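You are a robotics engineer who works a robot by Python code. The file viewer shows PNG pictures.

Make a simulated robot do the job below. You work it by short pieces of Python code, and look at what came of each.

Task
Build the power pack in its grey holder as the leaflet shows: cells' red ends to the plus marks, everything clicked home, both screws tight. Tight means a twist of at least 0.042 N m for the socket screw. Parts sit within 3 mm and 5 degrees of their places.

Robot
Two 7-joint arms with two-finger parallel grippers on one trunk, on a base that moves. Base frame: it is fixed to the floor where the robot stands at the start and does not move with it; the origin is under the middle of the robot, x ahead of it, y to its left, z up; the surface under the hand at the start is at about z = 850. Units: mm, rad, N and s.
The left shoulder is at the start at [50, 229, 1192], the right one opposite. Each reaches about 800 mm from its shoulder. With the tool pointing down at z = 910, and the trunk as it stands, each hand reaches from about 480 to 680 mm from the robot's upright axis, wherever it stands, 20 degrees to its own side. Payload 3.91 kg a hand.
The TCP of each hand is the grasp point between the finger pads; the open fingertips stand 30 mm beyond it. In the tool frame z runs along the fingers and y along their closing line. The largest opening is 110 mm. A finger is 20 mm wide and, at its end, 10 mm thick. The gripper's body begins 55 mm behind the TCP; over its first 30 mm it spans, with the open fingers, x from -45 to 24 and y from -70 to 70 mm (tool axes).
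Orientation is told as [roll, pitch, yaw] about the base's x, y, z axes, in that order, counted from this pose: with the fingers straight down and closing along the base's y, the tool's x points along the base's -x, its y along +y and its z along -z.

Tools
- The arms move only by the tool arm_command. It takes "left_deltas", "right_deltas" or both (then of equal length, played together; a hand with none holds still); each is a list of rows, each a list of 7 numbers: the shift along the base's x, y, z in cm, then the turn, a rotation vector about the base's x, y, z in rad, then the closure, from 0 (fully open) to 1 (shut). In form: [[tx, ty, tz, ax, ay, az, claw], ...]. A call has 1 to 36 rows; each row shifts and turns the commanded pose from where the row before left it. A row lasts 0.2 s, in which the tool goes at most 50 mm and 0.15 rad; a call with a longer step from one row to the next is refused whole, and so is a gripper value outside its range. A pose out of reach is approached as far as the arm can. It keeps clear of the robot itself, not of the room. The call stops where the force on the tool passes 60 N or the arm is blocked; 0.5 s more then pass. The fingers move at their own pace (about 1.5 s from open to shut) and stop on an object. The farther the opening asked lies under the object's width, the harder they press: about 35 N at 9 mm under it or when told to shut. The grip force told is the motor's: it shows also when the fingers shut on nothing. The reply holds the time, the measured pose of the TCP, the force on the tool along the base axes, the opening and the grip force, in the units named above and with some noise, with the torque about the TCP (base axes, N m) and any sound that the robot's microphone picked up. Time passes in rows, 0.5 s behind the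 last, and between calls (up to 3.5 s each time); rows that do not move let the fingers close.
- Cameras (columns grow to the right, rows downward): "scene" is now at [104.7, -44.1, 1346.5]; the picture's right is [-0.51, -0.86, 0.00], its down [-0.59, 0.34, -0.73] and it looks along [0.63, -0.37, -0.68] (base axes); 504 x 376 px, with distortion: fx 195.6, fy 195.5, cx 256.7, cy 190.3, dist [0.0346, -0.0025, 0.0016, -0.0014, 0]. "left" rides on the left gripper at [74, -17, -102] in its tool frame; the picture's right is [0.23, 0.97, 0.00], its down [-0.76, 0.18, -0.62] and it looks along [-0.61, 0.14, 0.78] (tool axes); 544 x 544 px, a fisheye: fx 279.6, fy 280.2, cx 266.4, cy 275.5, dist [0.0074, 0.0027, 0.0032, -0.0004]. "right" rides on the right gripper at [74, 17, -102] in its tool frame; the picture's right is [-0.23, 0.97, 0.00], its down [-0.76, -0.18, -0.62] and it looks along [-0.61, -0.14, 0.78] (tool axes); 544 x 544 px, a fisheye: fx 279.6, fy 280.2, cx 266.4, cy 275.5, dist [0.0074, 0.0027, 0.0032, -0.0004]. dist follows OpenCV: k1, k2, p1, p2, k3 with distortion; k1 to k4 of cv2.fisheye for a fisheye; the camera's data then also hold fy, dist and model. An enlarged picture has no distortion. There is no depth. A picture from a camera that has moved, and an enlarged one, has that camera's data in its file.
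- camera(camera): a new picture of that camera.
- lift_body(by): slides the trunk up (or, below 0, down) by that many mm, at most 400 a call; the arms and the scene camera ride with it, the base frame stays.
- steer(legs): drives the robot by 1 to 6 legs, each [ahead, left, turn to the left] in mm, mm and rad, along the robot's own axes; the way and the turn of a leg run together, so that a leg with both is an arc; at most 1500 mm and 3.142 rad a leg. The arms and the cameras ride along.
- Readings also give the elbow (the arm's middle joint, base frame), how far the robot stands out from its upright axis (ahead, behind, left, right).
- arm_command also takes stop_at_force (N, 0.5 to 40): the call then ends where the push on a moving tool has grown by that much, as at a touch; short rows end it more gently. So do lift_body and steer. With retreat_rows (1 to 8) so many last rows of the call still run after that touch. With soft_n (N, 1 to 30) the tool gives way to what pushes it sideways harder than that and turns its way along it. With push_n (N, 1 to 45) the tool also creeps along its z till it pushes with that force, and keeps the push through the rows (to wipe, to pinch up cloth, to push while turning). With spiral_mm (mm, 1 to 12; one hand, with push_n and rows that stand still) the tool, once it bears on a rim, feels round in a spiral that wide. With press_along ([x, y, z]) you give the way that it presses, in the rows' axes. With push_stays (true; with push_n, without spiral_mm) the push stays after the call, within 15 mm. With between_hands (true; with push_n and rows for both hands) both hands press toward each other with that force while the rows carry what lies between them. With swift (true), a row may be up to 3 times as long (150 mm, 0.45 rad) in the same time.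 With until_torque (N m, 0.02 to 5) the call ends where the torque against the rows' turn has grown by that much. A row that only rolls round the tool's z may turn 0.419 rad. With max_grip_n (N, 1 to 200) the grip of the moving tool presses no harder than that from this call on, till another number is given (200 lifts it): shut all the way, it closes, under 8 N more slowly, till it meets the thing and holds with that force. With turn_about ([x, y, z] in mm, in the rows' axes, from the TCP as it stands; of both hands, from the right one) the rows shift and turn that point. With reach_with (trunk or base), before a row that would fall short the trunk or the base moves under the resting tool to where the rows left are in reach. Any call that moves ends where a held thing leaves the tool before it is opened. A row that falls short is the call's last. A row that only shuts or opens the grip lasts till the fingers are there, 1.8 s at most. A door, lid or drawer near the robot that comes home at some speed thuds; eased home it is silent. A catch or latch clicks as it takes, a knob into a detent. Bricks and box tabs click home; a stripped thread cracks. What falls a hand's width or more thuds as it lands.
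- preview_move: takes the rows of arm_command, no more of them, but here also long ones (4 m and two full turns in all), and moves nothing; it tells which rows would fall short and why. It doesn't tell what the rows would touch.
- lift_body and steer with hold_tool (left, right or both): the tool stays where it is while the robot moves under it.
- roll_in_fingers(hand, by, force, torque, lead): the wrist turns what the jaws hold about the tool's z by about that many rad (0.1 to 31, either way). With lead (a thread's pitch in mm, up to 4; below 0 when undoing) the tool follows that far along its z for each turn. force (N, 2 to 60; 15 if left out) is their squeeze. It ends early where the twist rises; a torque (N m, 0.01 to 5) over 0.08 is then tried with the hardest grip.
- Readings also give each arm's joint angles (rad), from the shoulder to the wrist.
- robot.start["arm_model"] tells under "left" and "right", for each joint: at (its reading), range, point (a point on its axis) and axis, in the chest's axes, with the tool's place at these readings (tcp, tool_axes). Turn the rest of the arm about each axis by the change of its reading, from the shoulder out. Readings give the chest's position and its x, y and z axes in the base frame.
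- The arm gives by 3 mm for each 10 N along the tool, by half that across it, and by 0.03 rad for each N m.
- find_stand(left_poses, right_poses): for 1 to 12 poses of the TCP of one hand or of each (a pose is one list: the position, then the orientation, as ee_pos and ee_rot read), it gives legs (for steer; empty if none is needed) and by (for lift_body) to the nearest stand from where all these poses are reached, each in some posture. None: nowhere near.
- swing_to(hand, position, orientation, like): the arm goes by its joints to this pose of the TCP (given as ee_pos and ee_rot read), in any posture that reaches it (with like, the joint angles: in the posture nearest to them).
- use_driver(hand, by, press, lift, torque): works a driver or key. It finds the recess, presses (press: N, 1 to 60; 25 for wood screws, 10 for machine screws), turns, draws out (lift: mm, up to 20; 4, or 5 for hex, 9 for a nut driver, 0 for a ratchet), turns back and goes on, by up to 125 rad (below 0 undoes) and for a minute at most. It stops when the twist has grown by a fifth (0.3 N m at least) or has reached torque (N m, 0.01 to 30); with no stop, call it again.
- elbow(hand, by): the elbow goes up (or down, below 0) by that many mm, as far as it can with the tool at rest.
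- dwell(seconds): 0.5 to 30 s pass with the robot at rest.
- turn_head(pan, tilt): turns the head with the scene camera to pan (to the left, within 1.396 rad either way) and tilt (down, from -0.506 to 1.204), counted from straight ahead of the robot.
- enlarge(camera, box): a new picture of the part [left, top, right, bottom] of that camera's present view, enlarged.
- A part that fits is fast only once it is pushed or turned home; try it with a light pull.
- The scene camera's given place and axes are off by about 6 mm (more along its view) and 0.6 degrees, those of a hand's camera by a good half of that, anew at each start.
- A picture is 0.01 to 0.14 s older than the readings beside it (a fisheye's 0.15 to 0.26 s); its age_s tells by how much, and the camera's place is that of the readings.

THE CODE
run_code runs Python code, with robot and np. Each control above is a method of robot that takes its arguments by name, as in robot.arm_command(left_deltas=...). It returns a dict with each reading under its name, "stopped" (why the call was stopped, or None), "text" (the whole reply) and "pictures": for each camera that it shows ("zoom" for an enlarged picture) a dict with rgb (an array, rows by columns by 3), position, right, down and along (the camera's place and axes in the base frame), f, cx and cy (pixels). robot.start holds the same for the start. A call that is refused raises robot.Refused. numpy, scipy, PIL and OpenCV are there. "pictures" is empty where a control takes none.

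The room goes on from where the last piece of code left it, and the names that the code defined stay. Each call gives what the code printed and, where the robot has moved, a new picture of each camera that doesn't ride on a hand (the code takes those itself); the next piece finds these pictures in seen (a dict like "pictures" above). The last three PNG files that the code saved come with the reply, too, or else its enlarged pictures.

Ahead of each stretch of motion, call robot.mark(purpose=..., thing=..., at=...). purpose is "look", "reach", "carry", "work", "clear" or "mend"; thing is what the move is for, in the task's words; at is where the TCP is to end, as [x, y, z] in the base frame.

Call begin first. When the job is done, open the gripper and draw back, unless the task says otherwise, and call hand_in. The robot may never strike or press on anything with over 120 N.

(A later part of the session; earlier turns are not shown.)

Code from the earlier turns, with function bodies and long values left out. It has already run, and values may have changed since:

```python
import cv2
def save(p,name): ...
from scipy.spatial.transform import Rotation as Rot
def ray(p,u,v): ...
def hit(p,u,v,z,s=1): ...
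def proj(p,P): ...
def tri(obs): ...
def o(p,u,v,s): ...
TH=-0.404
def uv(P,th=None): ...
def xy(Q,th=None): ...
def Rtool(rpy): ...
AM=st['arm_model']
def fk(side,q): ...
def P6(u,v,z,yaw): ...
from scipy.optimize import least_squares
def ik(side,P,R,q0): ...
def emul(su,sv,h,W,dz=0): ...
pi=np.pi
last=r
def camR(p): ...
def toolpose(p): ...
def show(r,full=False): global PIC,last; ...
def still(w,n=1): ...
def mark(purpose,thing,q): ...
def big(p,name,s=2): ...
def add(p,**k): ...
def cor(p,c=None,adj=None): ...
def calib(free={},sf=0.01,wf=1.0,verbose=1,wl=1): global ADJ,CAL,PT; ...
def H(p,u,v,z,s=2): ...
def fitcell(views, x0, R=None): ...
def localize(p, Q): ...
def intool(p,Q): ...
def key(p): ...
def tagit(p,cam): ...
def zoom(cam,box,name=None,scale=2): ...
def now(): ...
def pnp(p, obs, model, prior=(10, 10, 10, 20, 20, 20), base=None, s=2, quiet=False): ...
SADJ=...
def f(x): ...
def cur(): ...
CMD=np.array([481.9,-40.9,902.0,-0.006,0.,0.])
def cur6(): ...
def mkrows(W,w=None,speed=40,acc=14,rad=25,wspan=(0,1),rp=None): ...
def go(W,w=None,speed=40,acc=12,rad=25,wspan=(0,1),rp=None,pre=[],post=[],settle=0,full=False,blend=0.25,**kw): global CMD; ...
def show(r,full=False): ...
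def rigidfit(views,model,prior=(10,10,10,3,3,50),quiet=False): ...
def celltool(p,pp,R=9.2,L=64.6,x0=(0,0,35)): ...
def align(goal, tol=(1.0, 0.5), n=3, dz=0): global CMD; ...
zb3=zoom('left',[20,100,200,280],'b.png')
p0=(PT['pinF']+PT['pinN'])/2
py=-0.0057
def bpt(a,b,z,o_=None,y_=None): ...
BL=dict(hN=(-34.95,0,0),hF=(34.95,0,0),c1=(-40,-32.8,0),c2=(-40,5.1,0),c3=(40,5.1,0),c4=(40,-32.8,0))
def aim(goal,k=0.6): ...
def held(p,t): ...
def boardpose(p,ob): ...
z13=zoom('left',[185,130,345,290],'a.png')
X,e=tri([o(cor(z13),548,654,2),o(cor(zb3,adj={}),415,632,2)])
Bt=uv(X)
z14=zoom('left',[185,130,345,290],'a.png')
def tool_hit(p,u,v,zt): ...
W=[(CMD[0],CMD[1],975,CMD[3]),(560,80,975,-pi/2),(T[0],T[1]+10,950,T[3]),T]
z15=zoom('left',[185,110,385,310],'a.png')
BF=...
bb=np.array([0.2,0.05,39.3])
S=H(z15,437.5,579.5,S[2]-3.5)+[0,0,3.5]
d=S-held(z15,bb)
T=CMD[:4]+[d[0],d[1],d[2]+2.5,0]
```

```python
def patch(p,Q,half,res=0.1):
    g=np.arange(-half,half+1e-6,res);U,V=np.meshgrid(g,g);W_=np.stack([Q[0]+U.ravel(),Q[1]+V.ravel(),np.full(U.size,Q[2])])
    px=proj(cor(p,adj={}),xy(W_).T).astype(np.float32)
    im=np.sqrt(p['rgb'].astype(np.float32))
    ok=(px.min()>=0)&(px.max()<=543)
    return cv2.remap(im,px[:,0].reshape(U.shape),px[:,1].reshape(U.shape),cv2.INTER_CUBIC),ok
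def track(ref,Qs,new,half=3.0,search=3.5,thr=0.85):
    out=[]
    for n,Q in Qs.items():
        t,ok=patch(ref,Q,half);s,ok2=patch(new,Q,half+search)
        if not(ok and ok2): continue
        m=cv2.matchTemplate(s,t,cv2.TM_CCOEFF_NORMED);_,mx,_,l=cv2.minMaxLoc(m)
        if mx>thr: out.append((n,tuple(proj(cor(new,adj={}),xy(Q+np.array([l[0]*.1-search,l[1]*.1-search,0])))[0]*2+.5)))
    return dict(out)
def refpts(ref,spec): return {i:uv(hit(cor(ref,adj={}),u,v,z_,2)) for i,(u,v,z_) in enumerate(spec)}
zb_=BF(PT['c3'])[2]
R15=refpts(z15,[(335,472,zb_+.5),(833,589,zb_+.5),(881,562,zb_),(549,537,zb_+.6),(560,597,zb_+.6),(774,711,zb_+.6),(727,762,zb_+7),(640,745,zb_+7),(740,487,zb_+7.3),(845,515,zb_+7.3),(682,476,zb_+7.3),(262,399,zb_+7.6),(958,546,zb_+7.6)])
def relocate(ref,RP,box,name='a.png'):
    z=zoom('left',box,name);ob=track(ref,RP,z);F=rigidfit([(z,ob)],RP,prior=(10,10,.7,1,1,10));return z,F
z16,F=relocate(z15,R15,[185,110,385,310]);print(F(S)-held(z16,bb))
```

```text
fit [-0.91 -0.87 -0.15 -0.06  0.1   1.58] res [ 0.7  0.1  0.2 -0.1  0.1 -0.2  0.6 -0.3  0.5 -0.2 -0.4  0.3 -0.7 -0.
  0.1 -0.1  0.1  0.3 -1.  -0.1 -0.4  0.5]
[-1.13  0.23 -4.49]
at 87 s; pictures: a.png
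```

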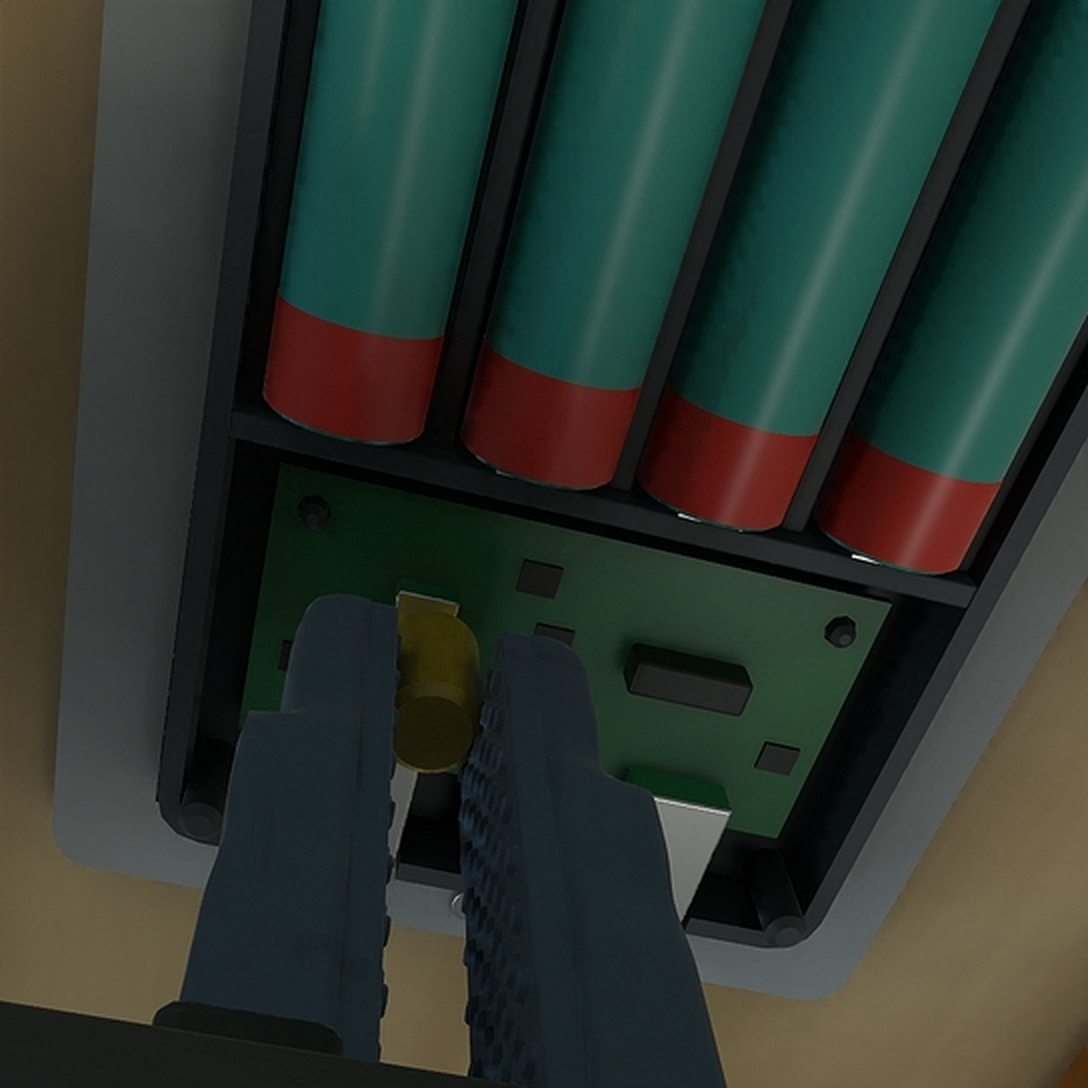

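```python
d=F(S)-held(z16,bb);T=CMD[:4]+[d[0]*.8,d[1]*.8,-3.3,0]
mark('carry','yellow button',T);go([T],speed=3,acc=3,settle=1,blend=0)
z16,F=relocate(z15,R15,[185,110,385,310],None);d=F(S)-held(z16,bb);print(d)
if np.linalg.norm(d[:2])<1.0:
    T=CMD[:4]+[0,0,-8,0]
    mark('work','yellow button',T);go([CMD[:4]+[d[0]*.5,d[1]*.5,-1,0],T+[d[0]*.5,d[1]*.5,0,0]],speed=1.5,acc=1.5,rad=.5,stop_at_force=5)
    z16,F=relocate(z15,R15,[185,110,385,310]);d=F(S)-held(z16,bb);print(d)
```

```text
t 88.1 uvz [474.4  -95.62 907.18] read [473.72 -96.12 907.2 ] rp [-0.0029, -0.0017] yaw -1.5704 F [1.0, 0.2, 1.0] T [0.01, -0.03, 0.01] w 10.3 34.6 stop: None
    err [-0.08 -0.21  0.6 ] [ 0.68 -2.28 -1.07]
fit [-1.01 -0.29 -0.14  0.    0.1   1.29] res [ 0.2  0.1  0.5 -0.6  0.6 -0.2  0.4  0.  -0.5  0.5 -3.9 -0.5  0.   0.2
  0.4 -0.3 -0.1  0.2 -0.4  0.8]
[ 0.45 -0.64 -0.72]
t 89.2 uvz [474.46 -95.92 907.17] read [473.88 -96.49 907.2 ] rp [-0.0024, -0.0015] yaw -1.5706 F [0.7, -0.1, 1.0] T [-0.04, 0.01, 0.02] w 10.3 35.2 stop: stopped in row 3 (left hand): the force on the tool changed by as much as was asked
fit [-1.07 -0.33  0.48  0.    0.    1.34] res [ 0.4  0.1 -0.2 -0.2  0.9  0.7 -0.  -0.2 -0.2  0.  -2.5 -0.6  0.3 -0.1
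  0.5  0.2 -0.1 -0.1 -0.3  0.4]
[ 0.31 -0.4  -0.1 ]
at 89 s; pictures: scene, a.png
```

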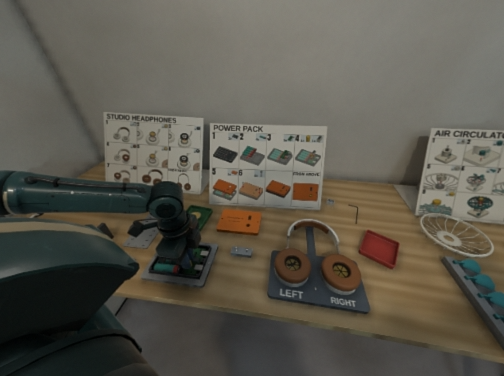

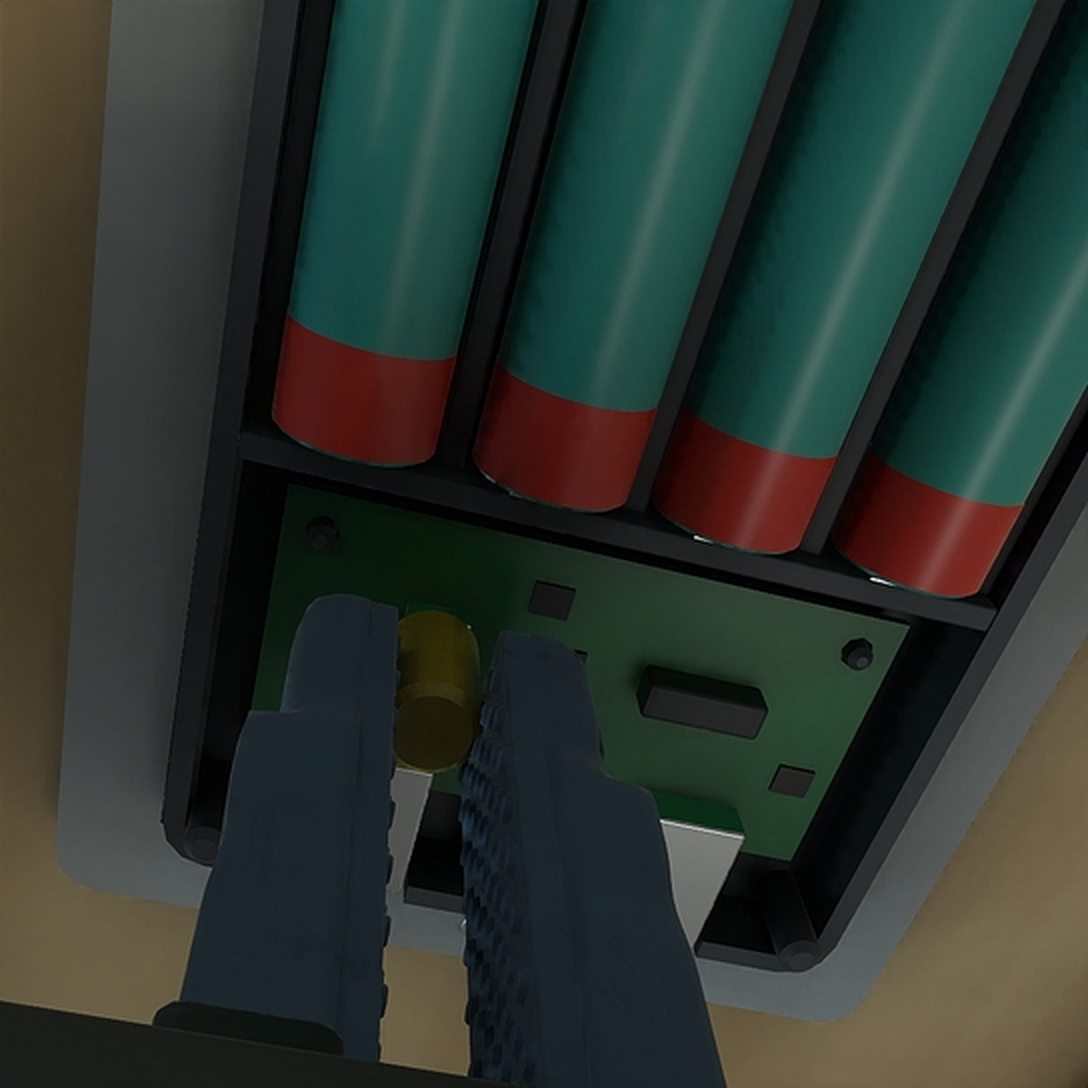

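```python
mark('work','yellow button',CMD[:3]+[0,0,-3])
r=robot.arm_command(left_deltas=still(0,3),push_n=14,spiral_mm=2);show(r);print(r['stopped'])
z16,F=relocate(z15,R15,[185,110,385,310]);d=F(S)-held(z16,bb);print(d);zs=zoom('scene',[165,235,225,280],'b.png')
```

```text
t 98.2 uvz [474.22 -96.05 906.39] read [474.72 -95.15 905.8 ] rp [0.0023, -0.0074] yaw -1.5558 F [-0.6, 0.3, 2.3] T [0.03, 0.06, 0.0] w 10.3 34.9 stop: stopped in row 3 (left hand): it sank and bears again, or is held from two sides
    ['left_mean force: [0.16, 0.58, 7.99]', 'the left tool went since the first touch: [-0.1, 0.7, -0.9]', 'heard: snap']
stopped in row 3 (left hand): it sank and bears again, or is held from two sides; the commanded pose is now the measured one
fit [-1.16 -1.29  0.95 -0.03 -0.05 -4.74] res [ 0.1 -0.2 -0.2 -0.3  0.3 -0.   0.  -0.  -0.4  0.1 -3.6 -0.8  0.4 -0.
  0.8  0.   0.2  0.4  0.1  0.6]
[ 0.21 -0.77  1.15]
at 98 s; pictures: scene, a.png, b.png
```

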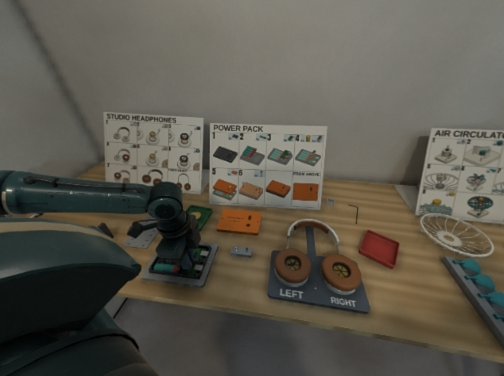

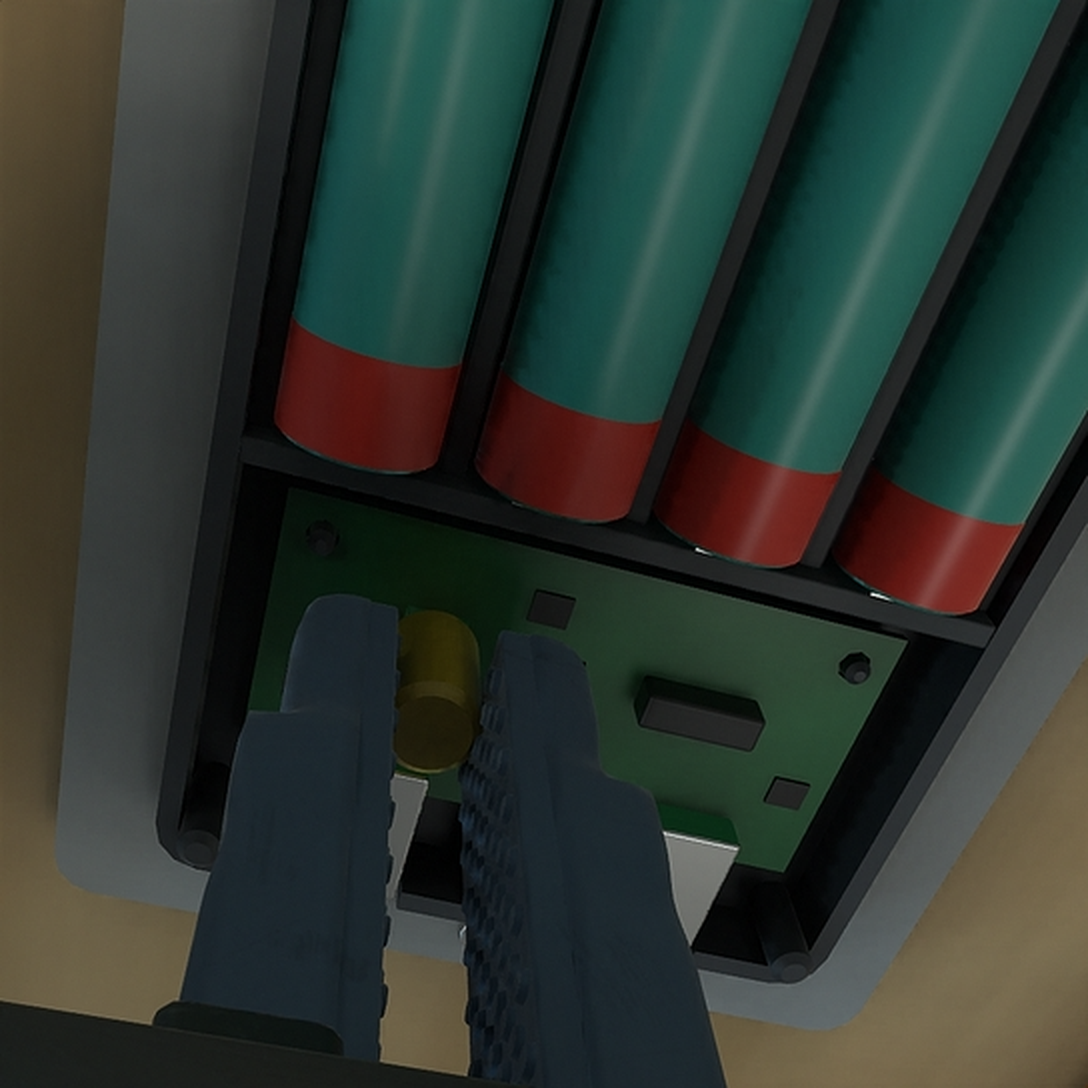

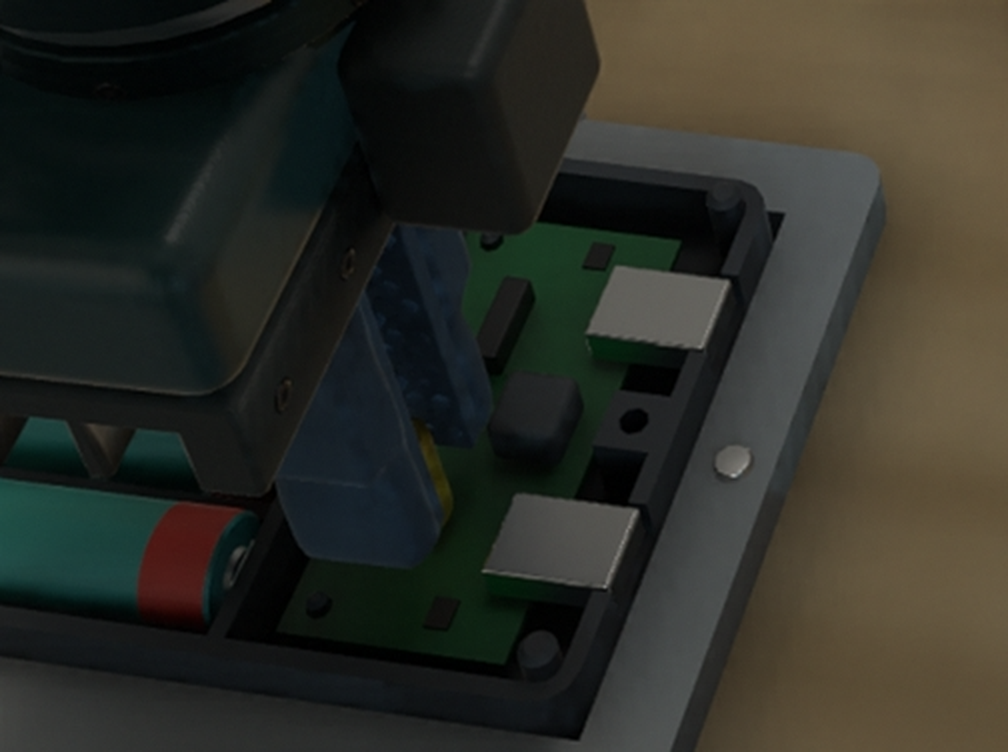

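```python
CMD=cur6();T=CMD[:4]+[0,0,3.0,0]
mark('work','yellow button',T);go([T],speed=1.5,acc=1.5,settle=3,blend=0)
z16,F=relocate(z15,R15,[185,110,385,310]);d=F(S)-held(z16,bb);print(d)
zl=zoom('scene',[300,175,370,227],'b.png',2)
def sc(p,a=None):
    a=SADJ if a is None else a
    q=dict(p);q['position']=np.array(p['position'])+a[:3];q['right'],q['down'],q['along']=(Rot.from_rotvec(a[3:]/1000).as_matrix()@camR(p)).T;return q
SA2=np.array([8.3,-5.16,-3.98,4.53,-5.03,-5.52])
zlf=zoom('scene',[195,110,345,222],'c.png',2)
```

```text
t 99.5 uvz [472.5  -95.17 908.06] read [473.66 -95.71 908.4 ] rp [0.0006, -0.0074] yaw -1.558 F [-0.1, -0.4, -2.0] T [-0.03, 0.04, 0.01] w 10.3 35.5 stop: None
    ['left_mean force: [-0.04, 0.18, -1.91]']
    err [-1.72  0.89 -1.33] [-2.27 -1.68  0.  ]
fit [-2.99 -0.4   2.41 -0.46 -0.07 -5.43] res [ 0.  -0.6  1.  -0.8 -0.5 -0.8  0.2 -1.  -1.2 -1.1 -4.   0.2  1.   1.3
  0.6  1.   0.1  0.4 -0.   1. ]
[ 0.16 -0.74  0.94]
at 100 s; pictures: scene, a.png, b.png, c.png
```

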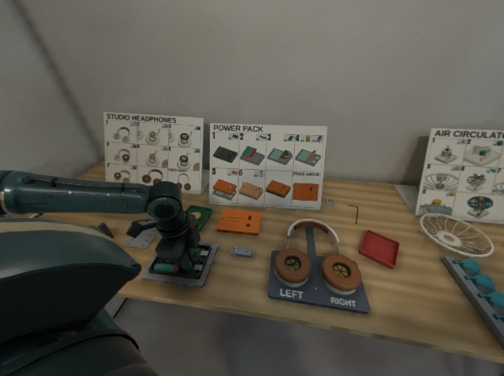

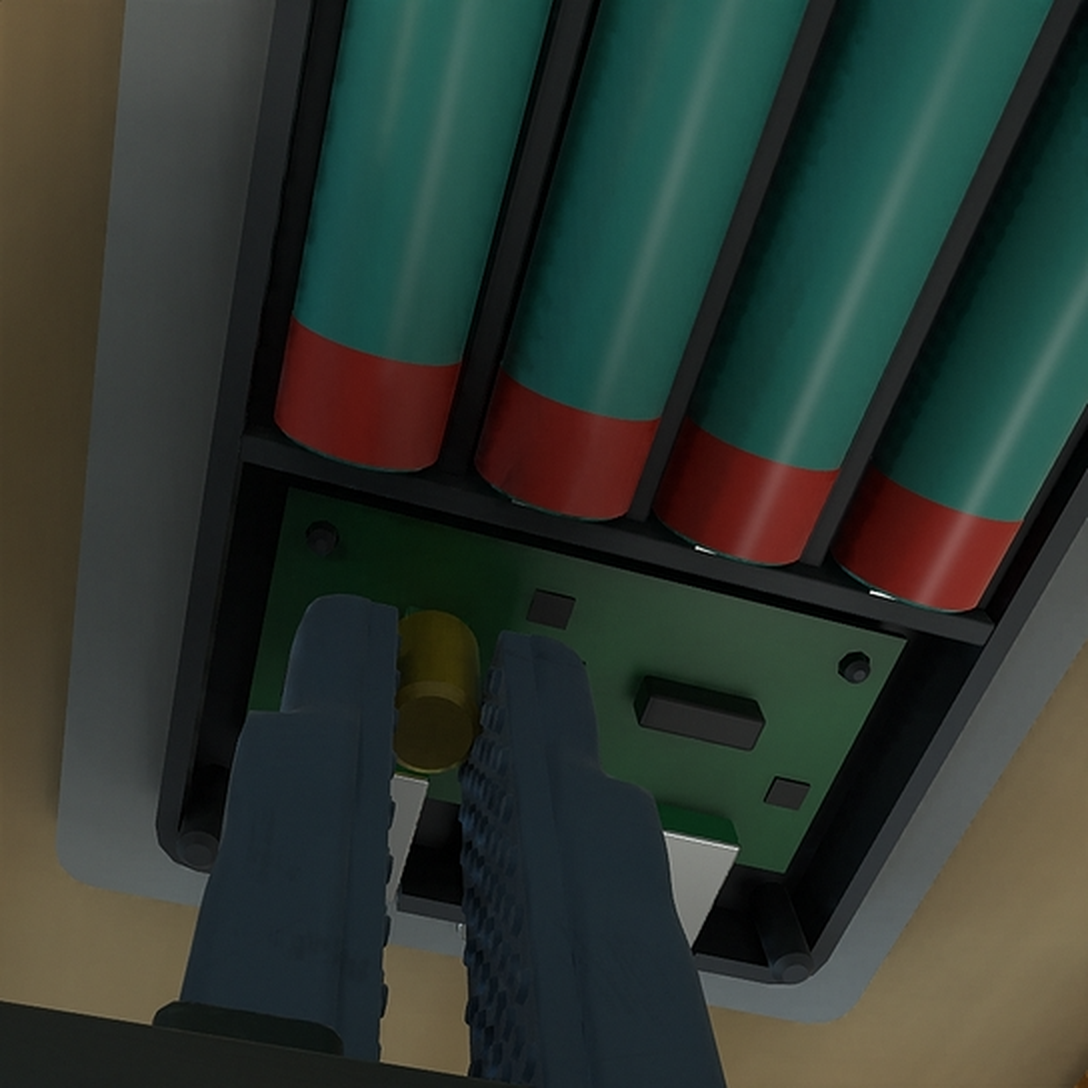

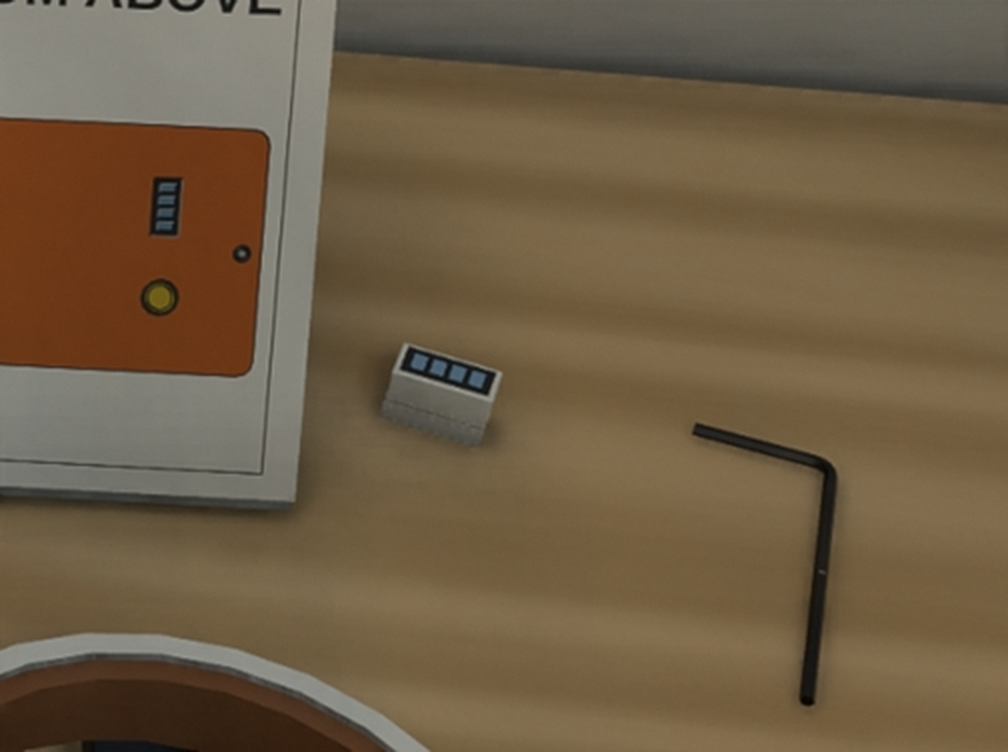

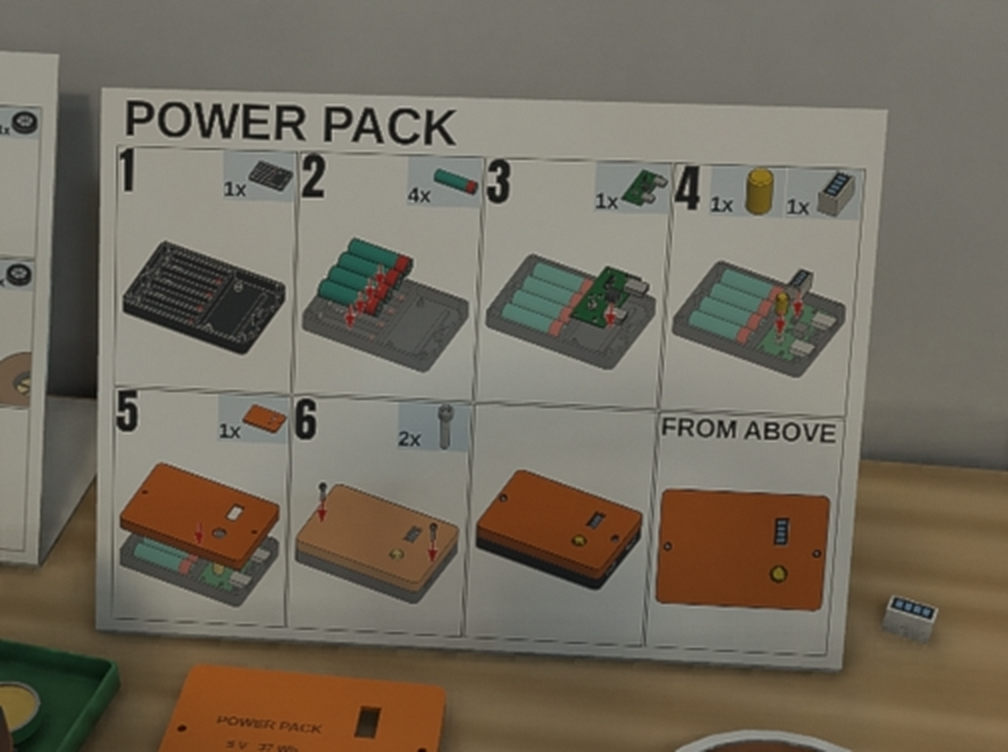

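```python
for A_ in (SADJ,SA2):
    q=sc(zl,A_);Q=np.array([uv(hit(q,*x,868,2)) for x in [(405,344),(502,371),(494,399),(392,372)]]);print(Q,Q.mean(0),uv(hit(q,382,417,850,2)),uv(hit(q,481,447,850,2)))
    q=sc(zlf,A_);bl_=uv(hit(q,96,630,852,2));br_=uv(hit(q,842,668,852,2));print('leaflet',bl_,br_)
    o_=uv(q['position']);d_=uv(ray(*o(q,888,110,2)));print(o_+d_*(br_[1]-o_[1])/d_[1]);d_=uv(ray(*o(q,102,88,2)));print(o_+d_*(bl_[1]-o_[1])/d_[1])
GA=Q.mean(0);d=(Q[0]+Q[3]-Q[1]-Q[2])/2;gy=np.arctan2(d[1],d[0]);print(gy,np.linalg.norm(d))
def rpfor(yaw,t):
    # top of the hand leans to the camera's side by t
    R=Rot.from_euler('z',yaw+TH).as_matrix()@Rot.from_euler('y',-t).as_matrix(); return R
for su,sv,h in [(105,-580,-.456),(110,-600,-.456),(100,-620,-.456)]:
    for (u,v,z_,yaw,t) in [(GA[0],GA[1],890,gy,.22),(510,-97,900,0,.22),(494,-1,915,0,0),(494,-1,915,-pi/2,0),(645,-200,885,-pi/2,0)]:
        R=Rot.from_euler('z',yaw-h).as_matrix()@Rot.from_euler('y',-t).as_matrix()@np.diag([-1,1,-1.])
        q0=np.array(AM['left']['at']);q0[6]=0.5+yaw
        q,e=ik('left',uv([u-su,v-sv,z_-1195],h),R,q0);print(su,sv,round(u),round(v),q,round(e,1))
```

```text
[[ 816.92 -510.82  868.  ]
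 [ 809.08 -534.78  868.  ]
 [ 797.04 -530.66  868.  ]
 [ 804.46 -505.62  868.  ]] [ 806.87 -520.47  868.  ] [ 807.09 -507.31  850.  ] [ 798.4  -531.84  850.  ]
leaflet [740.24 -57.19 852.  ] [ 768.66 -479.62  852.  ]
[ 968.41 -479.62 1097.19]
[ 865.85  -57.19 1121.43]
[[ 817.94 -509.94  868.  ]
 [ 809.68 -533.76  868.  ]
 [ 797.59 -529.68  868.  ]
 [ 805.43 -504.78  868.  ]] [ 807.66 -519.54  868.  ] [ 808.2 -506.2  850. ] [ 799.11 -530.6   850.  ]
leaflet [746.1  -53.11 852.  ] [ 769.76 -478.71  852.  ]
[ 954.49 -478.71 1103.19]
[ 880.04  -53.11 1122.69]
1.2516452945614653 25.654601444993002
105 -580 808 -520 [ 1.39  0.54 -1.65  0.77  1.38 -1.42  1.98] 0.0
105 -580 510 -97 [ 1.51  2.28 -1.92  1.91  1.45 -0.97  0.1 ] 0.0
105 -580 494 -1 [ 1.56  2.19 -1.86  1.5   1.6  -1.28 -0.24] 0.0
105 -580 494 -1 [ 1.56  2.19 -1.86  1.5   1.6  -1.28 -1.81] 0.0
105 -580 645 -200 [ 1.38  1.65 -1.78  1.59  1.58 -1.17 -1.19] 0.0
110 -600 808 -520 [ 1.39  0.62 -1.65  0.87  1.37 -1.42  2.  ] 0.0
110 -600 510 -97 [ 1.53  2.3  -1.92  1.85  1.48 -0.98  0.02] 0.0
110 -600 494 -1 [ 1.58  2.19 -1.86  1.43  1.61 -1.29 -0.31] 0.0
110 -600 494 -1 [ 1.58  2.19 -1.86  1.43  1.61 -1.29 -1.88] 0.0
110 -600 645 -200 [ 1.39  1.68 -1.8   1.56  1.6  -1.16 -1.24] 0.0
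100 -620 808 -520 [ 1.39  0.64 -1.64  0.82  1.37 -1.41  1.94] 0.0
100 -620 510 -97 [ 1.56  2.27 -1.92  1.76  1.52 -1.   -0.06] 0.0
100 -620 494 -1 [ 1.6   2.13 -1.87  1.3   1.63 -1.3  -0.38] 0.0
100 -620 494 -1 [ 1.6   2.13 -1.87  1.3   1.63 -1.3  -1.95] 0.0
100 -620 645 -200 [ 1.38  1.67 -1.8   1.47  1.63 -1.16 -1.33] 0.0
at 100 s; pictures: none, as the robot has not moved
```

```python
mark('clear','yellow button',[CMD[0],CMD[1],907])
go([CMD[:4]+[0,0,-2.6,0]],post=still(22),blend=0)
CMD[:2]=[474.6,-95.7]
T=(560,-200,1000,-0.35)
mark('reach','charge gauge',T);go([(CMD[0],CMD[1],950,CMD[3]),T],rp=(0,0),rad=25,settle=1,full=True)
big(PIC,'a.png');zs=zoom('scene',[155,230,225,282],'b.png')
x,y,hd=last['robot x, y, heading'];d=xy([100,-615,0])-[x,y,0];leg=uv(d,hd);print(leg)
mark('reach','charge gauge',np.array(T[:3])+uv(d))
r=robot.steer(legs=[[float(leg[0]),float(leg[1]),0.0]]);show(r,True);print(r['robot x, y, heading'])
CMD[:2]+=uv(d)[:2];a=cur6();print(a-CMD);CMD[:4]=a[:4]
```

```text
t 100.2 uvz [473.46 -95.54 907.35] read [474.15 -95.61 905.5 ] rp [0.0012, -0.0084] yaw -1.5579 F [-0.3, 0.0, 0.2] T [-0.02, 0.01, -0.03] w 22.4 0.1 stop: None
    err [-0.76  0.52  0.56] [-2.1  -1.03 -0.98]
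t 103.1 uvz [ 560.51 -198.78  998.77] read [ 560.42 -198.69  999.4 ] rp [0.0008, 0.006] yaw -0.353 F [0.8, 0.0, -0.3] T [0.02, -0.01, 0.0] w 22.4 0.1 stop: None
    ["left joints allow a turn about the tool's z of: [3.84, -2.094]"]
    q [1.433, 1.267, -1.431, 2.042, 1.543, -1.6, 0.876] elbow [ 444.92   76.56 1179.8 ] chest [-63.0, -319.1, 1195.9]
    err [ 0.51  1.22 -1.23] [-3.02  0.82  6.01]
[ 161.17 -252.16    0.  ]
t 106.0 uvz [ 591.91 -498.47  998.21] read [ 592.44 -497.46  999.7 ] rp [-0.0029, 0.006] yaw -0.3551 F [0.6, -0.9, 0.1] T [0.0, -0.03, -0.04] w 22.4 0.0 stop: None
    q [1.433, 1.267, -1.431, 2.044, 1.541, -1.6, 0.876] elbow [ 474.53 -219.86 1181.6 ] chest [-150.7, -606.8, 1194.4]
[-148.3, -607.6, -0.864]
[-0.98 -1.31 -1.48 -0.   -0.    0.  ]
at 106 s; pictures: scene, a.png, b.png
```

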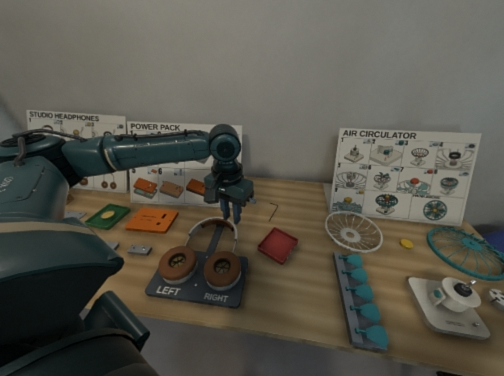

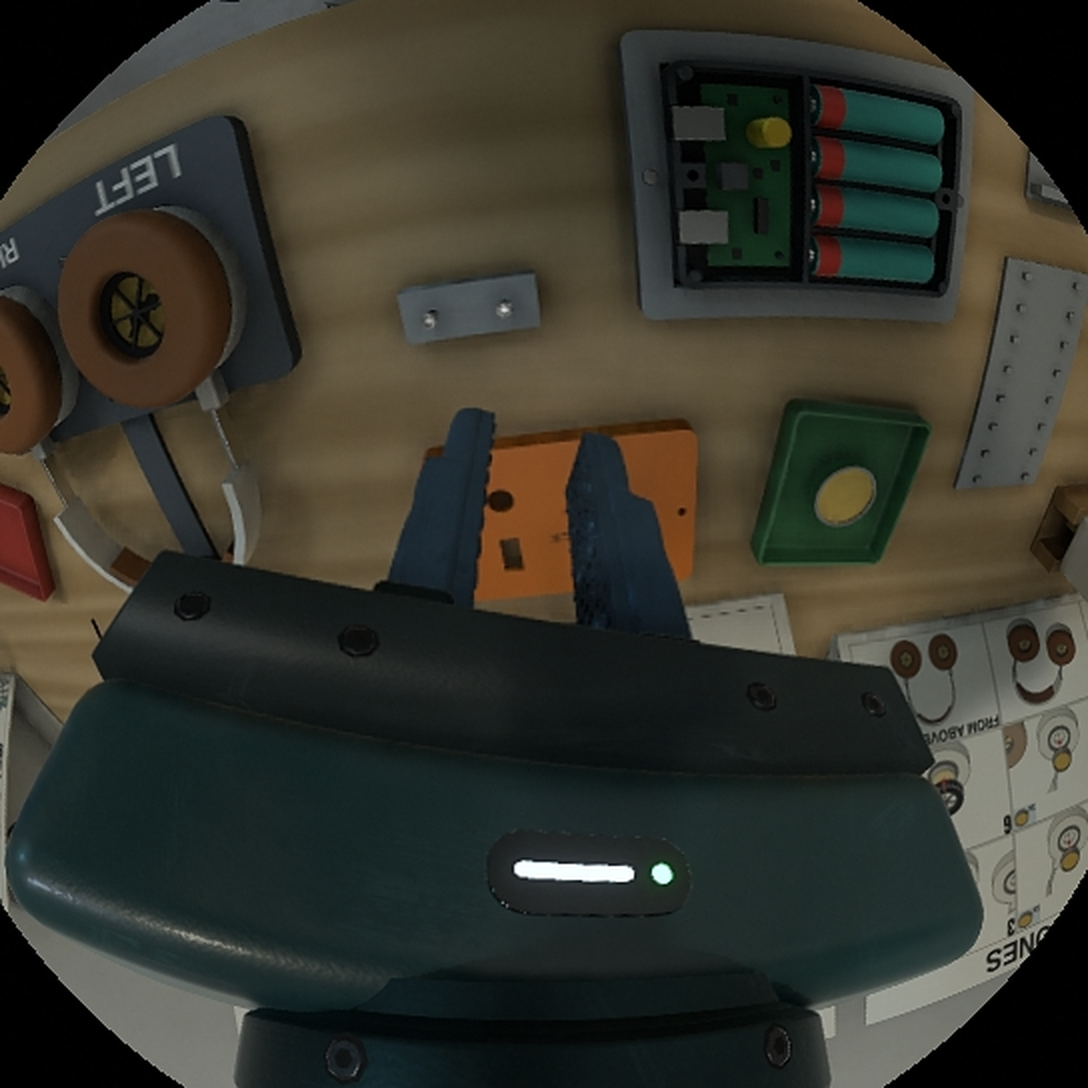

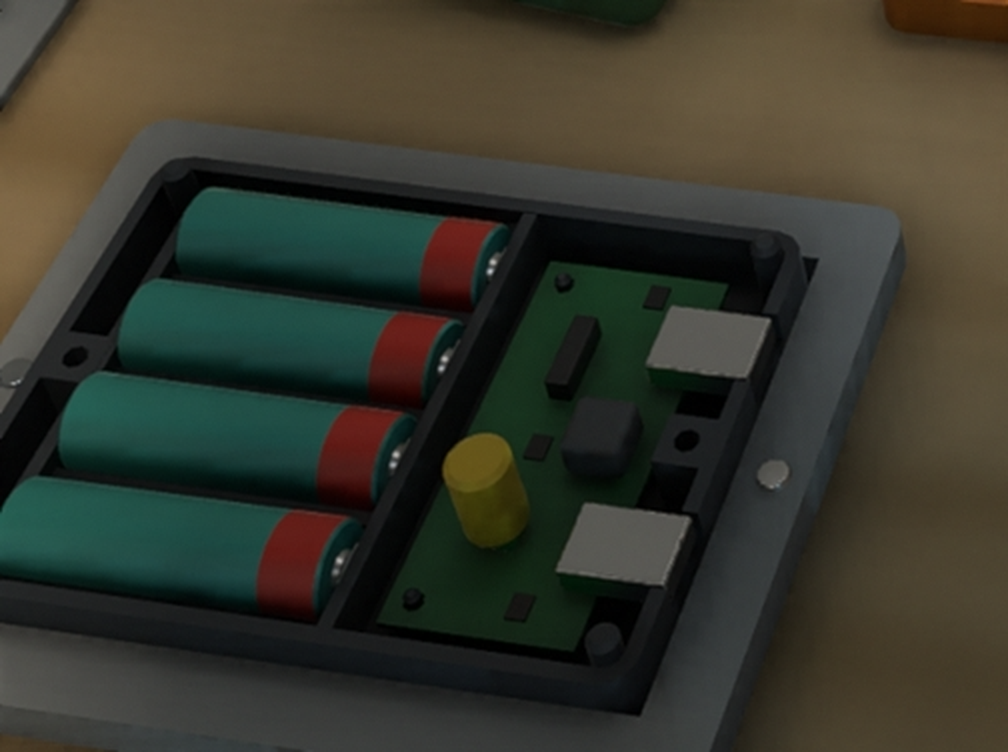

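```python
TL_=0.26
T=(802,-541,925,gy)
W=[(700,-585,985,0.7),(792,-570,957,gy),T]
print(robot.preview_move(left_deltas=mkrows(W,rad=30,rp=(0,-TL_))[0])['text'])
mark('reach','charge gauge',T);go(W,w=27,rad=30,settle=2,rp=(0,-TL_),full=True)
z17=zoom('left',[185,110,345,270],'a.png');big(PIC,'c.png');zs17=zoom('scene',[200,100,350,230],'b.png')
```

```text
every row is in reach
t 109.5 uvz [ 803.61 -540.75  925.61] read [ 802.51 -541.09  925.9 ] rp [-0.0028, -0.2561] yaw 1.2498 F [-0.7, 0.4, -0.1] T [0.02, -0.04, -0.03] w 26.8 0.1 stop: None
    ['left_mean force: [0.26, 0.4, -0.02]', "left joints allow a turn about the tool's z of: [4.887, -1.047]"]
    q [1.374, 0.616, -1.47, 0.89, 1.22, -1.562, 1.997] elbow [ 551.69 -404.93 1146.7 ] chest [-150.7, -607.4, 1194.7]
    err [1.61 0.25 0.61] [-1.87 -2.84  3.89]
at 110 s; pictures: scene, a.png, c.png, b.png
```

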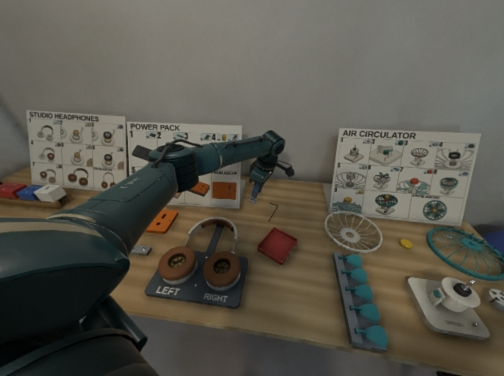

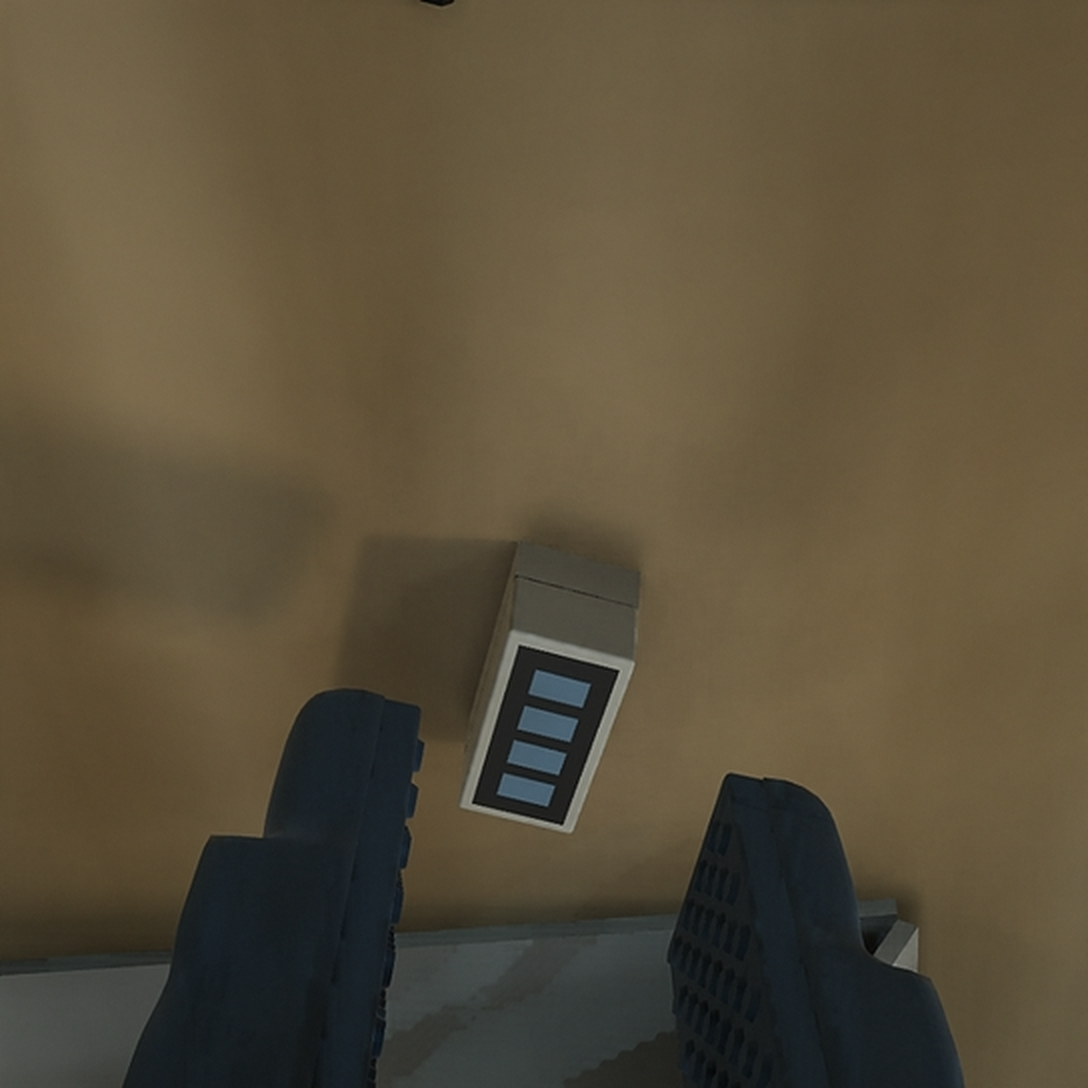

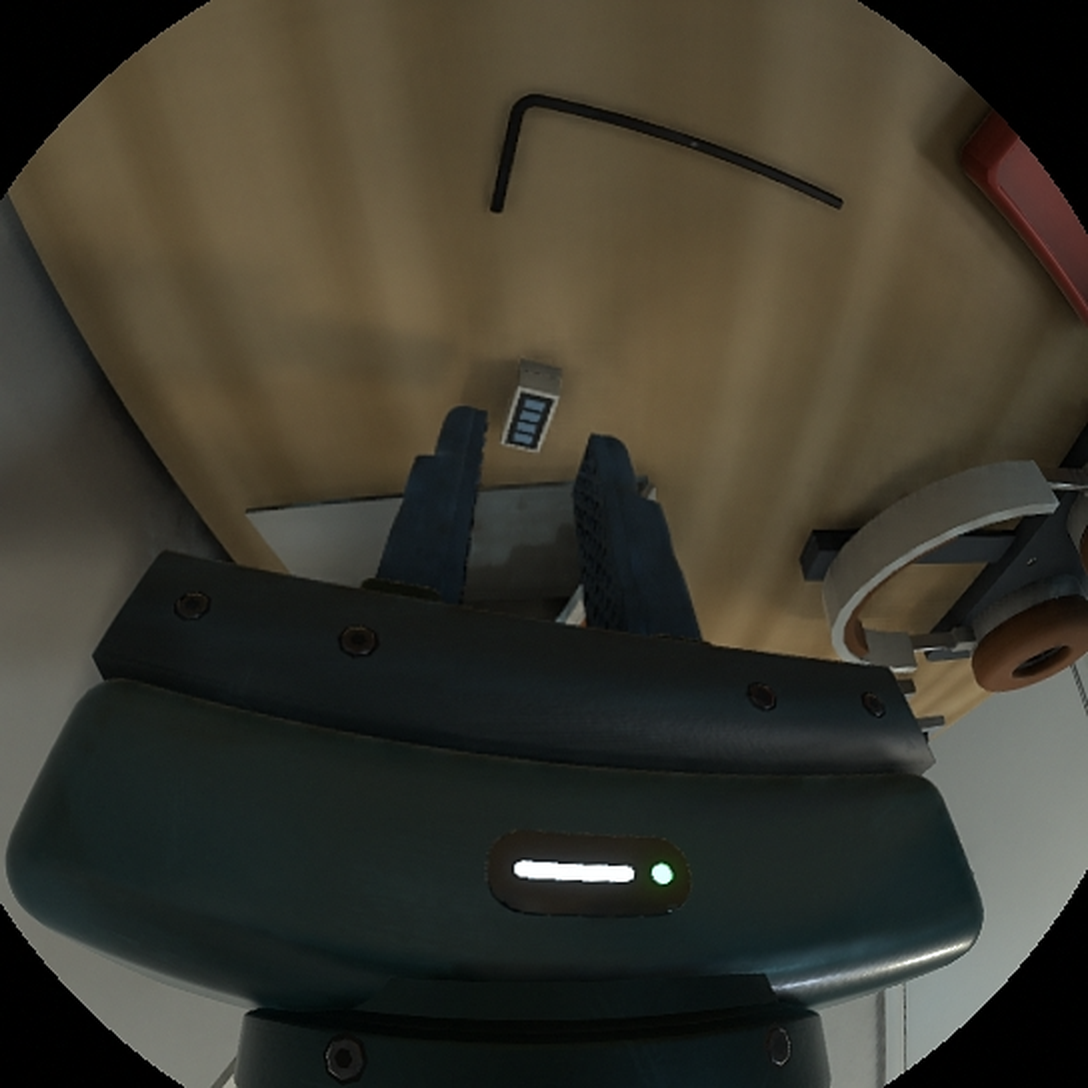

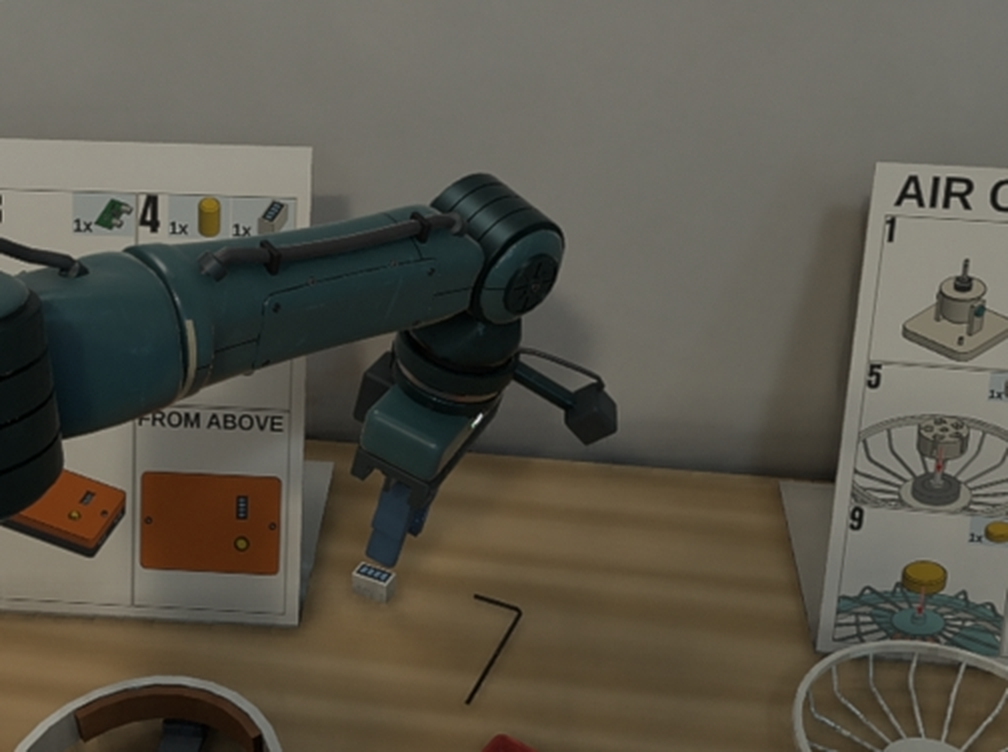

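```python
gobs=[((-1,1,0),(516,541)),((-1,-1,0),(641,572)),((-1,1,1),(510,629)),((-1,-1,1),(635,660)),((1,-1,1),(572,835)),((1,1,1),(459,807))]
gobs=[((a,-b,c),x) for (a,b,c),x in gobs]
def boxpt(x,s): return np.array([x[0],x[1],x[2]])+xy([s[0]*x[4]/2,s[1]*x[5]/2,s[2]*x[6]],x[3])
q=cor(z17,adj={})
for ZT in (849,850,851):
    s=least_squares(lambda x:np.r_[np.concatenate([proj(q,xy(boxpt(x,s_)))[0]*2+.5-np.array(ob) for s_,ob in gobs]),(x[2]-ZT)*10],[807,-520,850,gy,26,13,18]);print(s.x.round(3).tolist(),s.fun.round(1))
    if ZT==850: GX=s.x.copy()
print(H(z17,0,962,850),H(z17,897,901,850))
```

```text
[810.505, -519.094, 849.0, 1.218, 25.983, 13.962, 15.86] [ 2.8 -0.1 -1.5  0.4 -1.9 -0.7  0.6  0.4  0.9 -0.7 -0.8  0.8 -0. ]
[810.37, -519.828, 850.0, 1.218, 25.82, 13.875, 15.761] [ 2.8 -0.1 -1.5  0.4 -1.9 -0.7  0.6  0.4  0.9 -0.7 -0.8  0.8  0. ]
[810.234, -520.561, 851.0, 1.218, 25.657, 13.787, 15.662] [ 2.8 -0.1 -1.5  0.4 -1.9 -0.7  0.6  0.4  0.9 -0.7 -0.8  0.8 -0. ]
[ 897.46 -469.82  850.  ] [ 767.78 -476.75  850.  ]
at 110 s; pictures: none, as the robot has not moved
```

```python
gy=GX[3];upv=np.array([-np.sin(TL_)*np.cos(gy),-np.sin(TL_)*np.sin(gy),np.cos(TL_)])
G=np.array([GX[0],GX[1]+.2,860.2])+30*upv
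a=cur6();T=CMD[:4]+(np.r_[G,gy]-a[:4])
mark('reach','charge gauge',T);go([T+[-1,-2.5,14,0],T],speed=10,acc=6,rad=8,settle=1,blend=0)
RG={i:boxpt(GX,s_) for i,s_ in enumerate([(-.75,-.6,1),(-.75,.6,1),(.75,-.6,1),(.75,.6,1)])}
z18,F=relocate(z17,RG,[185,130,345,290])
P,R=toolpose(z18);tip=uv(P+R@[0,0,30]);print(F(boxpt(GX,(0,0,1)))-tip)
```

```text
t 110.8 uvz [ 807.47 -526.96  890.39] read [ 806.78 -527.42  891.1 ] rp [-0.0015, -0.2568] yaw 1.2241 F [-0.4, 0.0, -0.4] T [0.0, 0.01, 0.03] w 26.8 0.1 stop: None
    err [0.97 0.1  1.66] [ 4.41 -0.84  2.28]
fit [ 0.28  0.12 -2.71 -0.08  0.03  2.5 ] res [ 0.  -0.3  0.2 -0.2 -0.8  0.3  0.4  0.3]
[0.55 0.1  1.68]
at 111 s; pictures: scene, a.png
```

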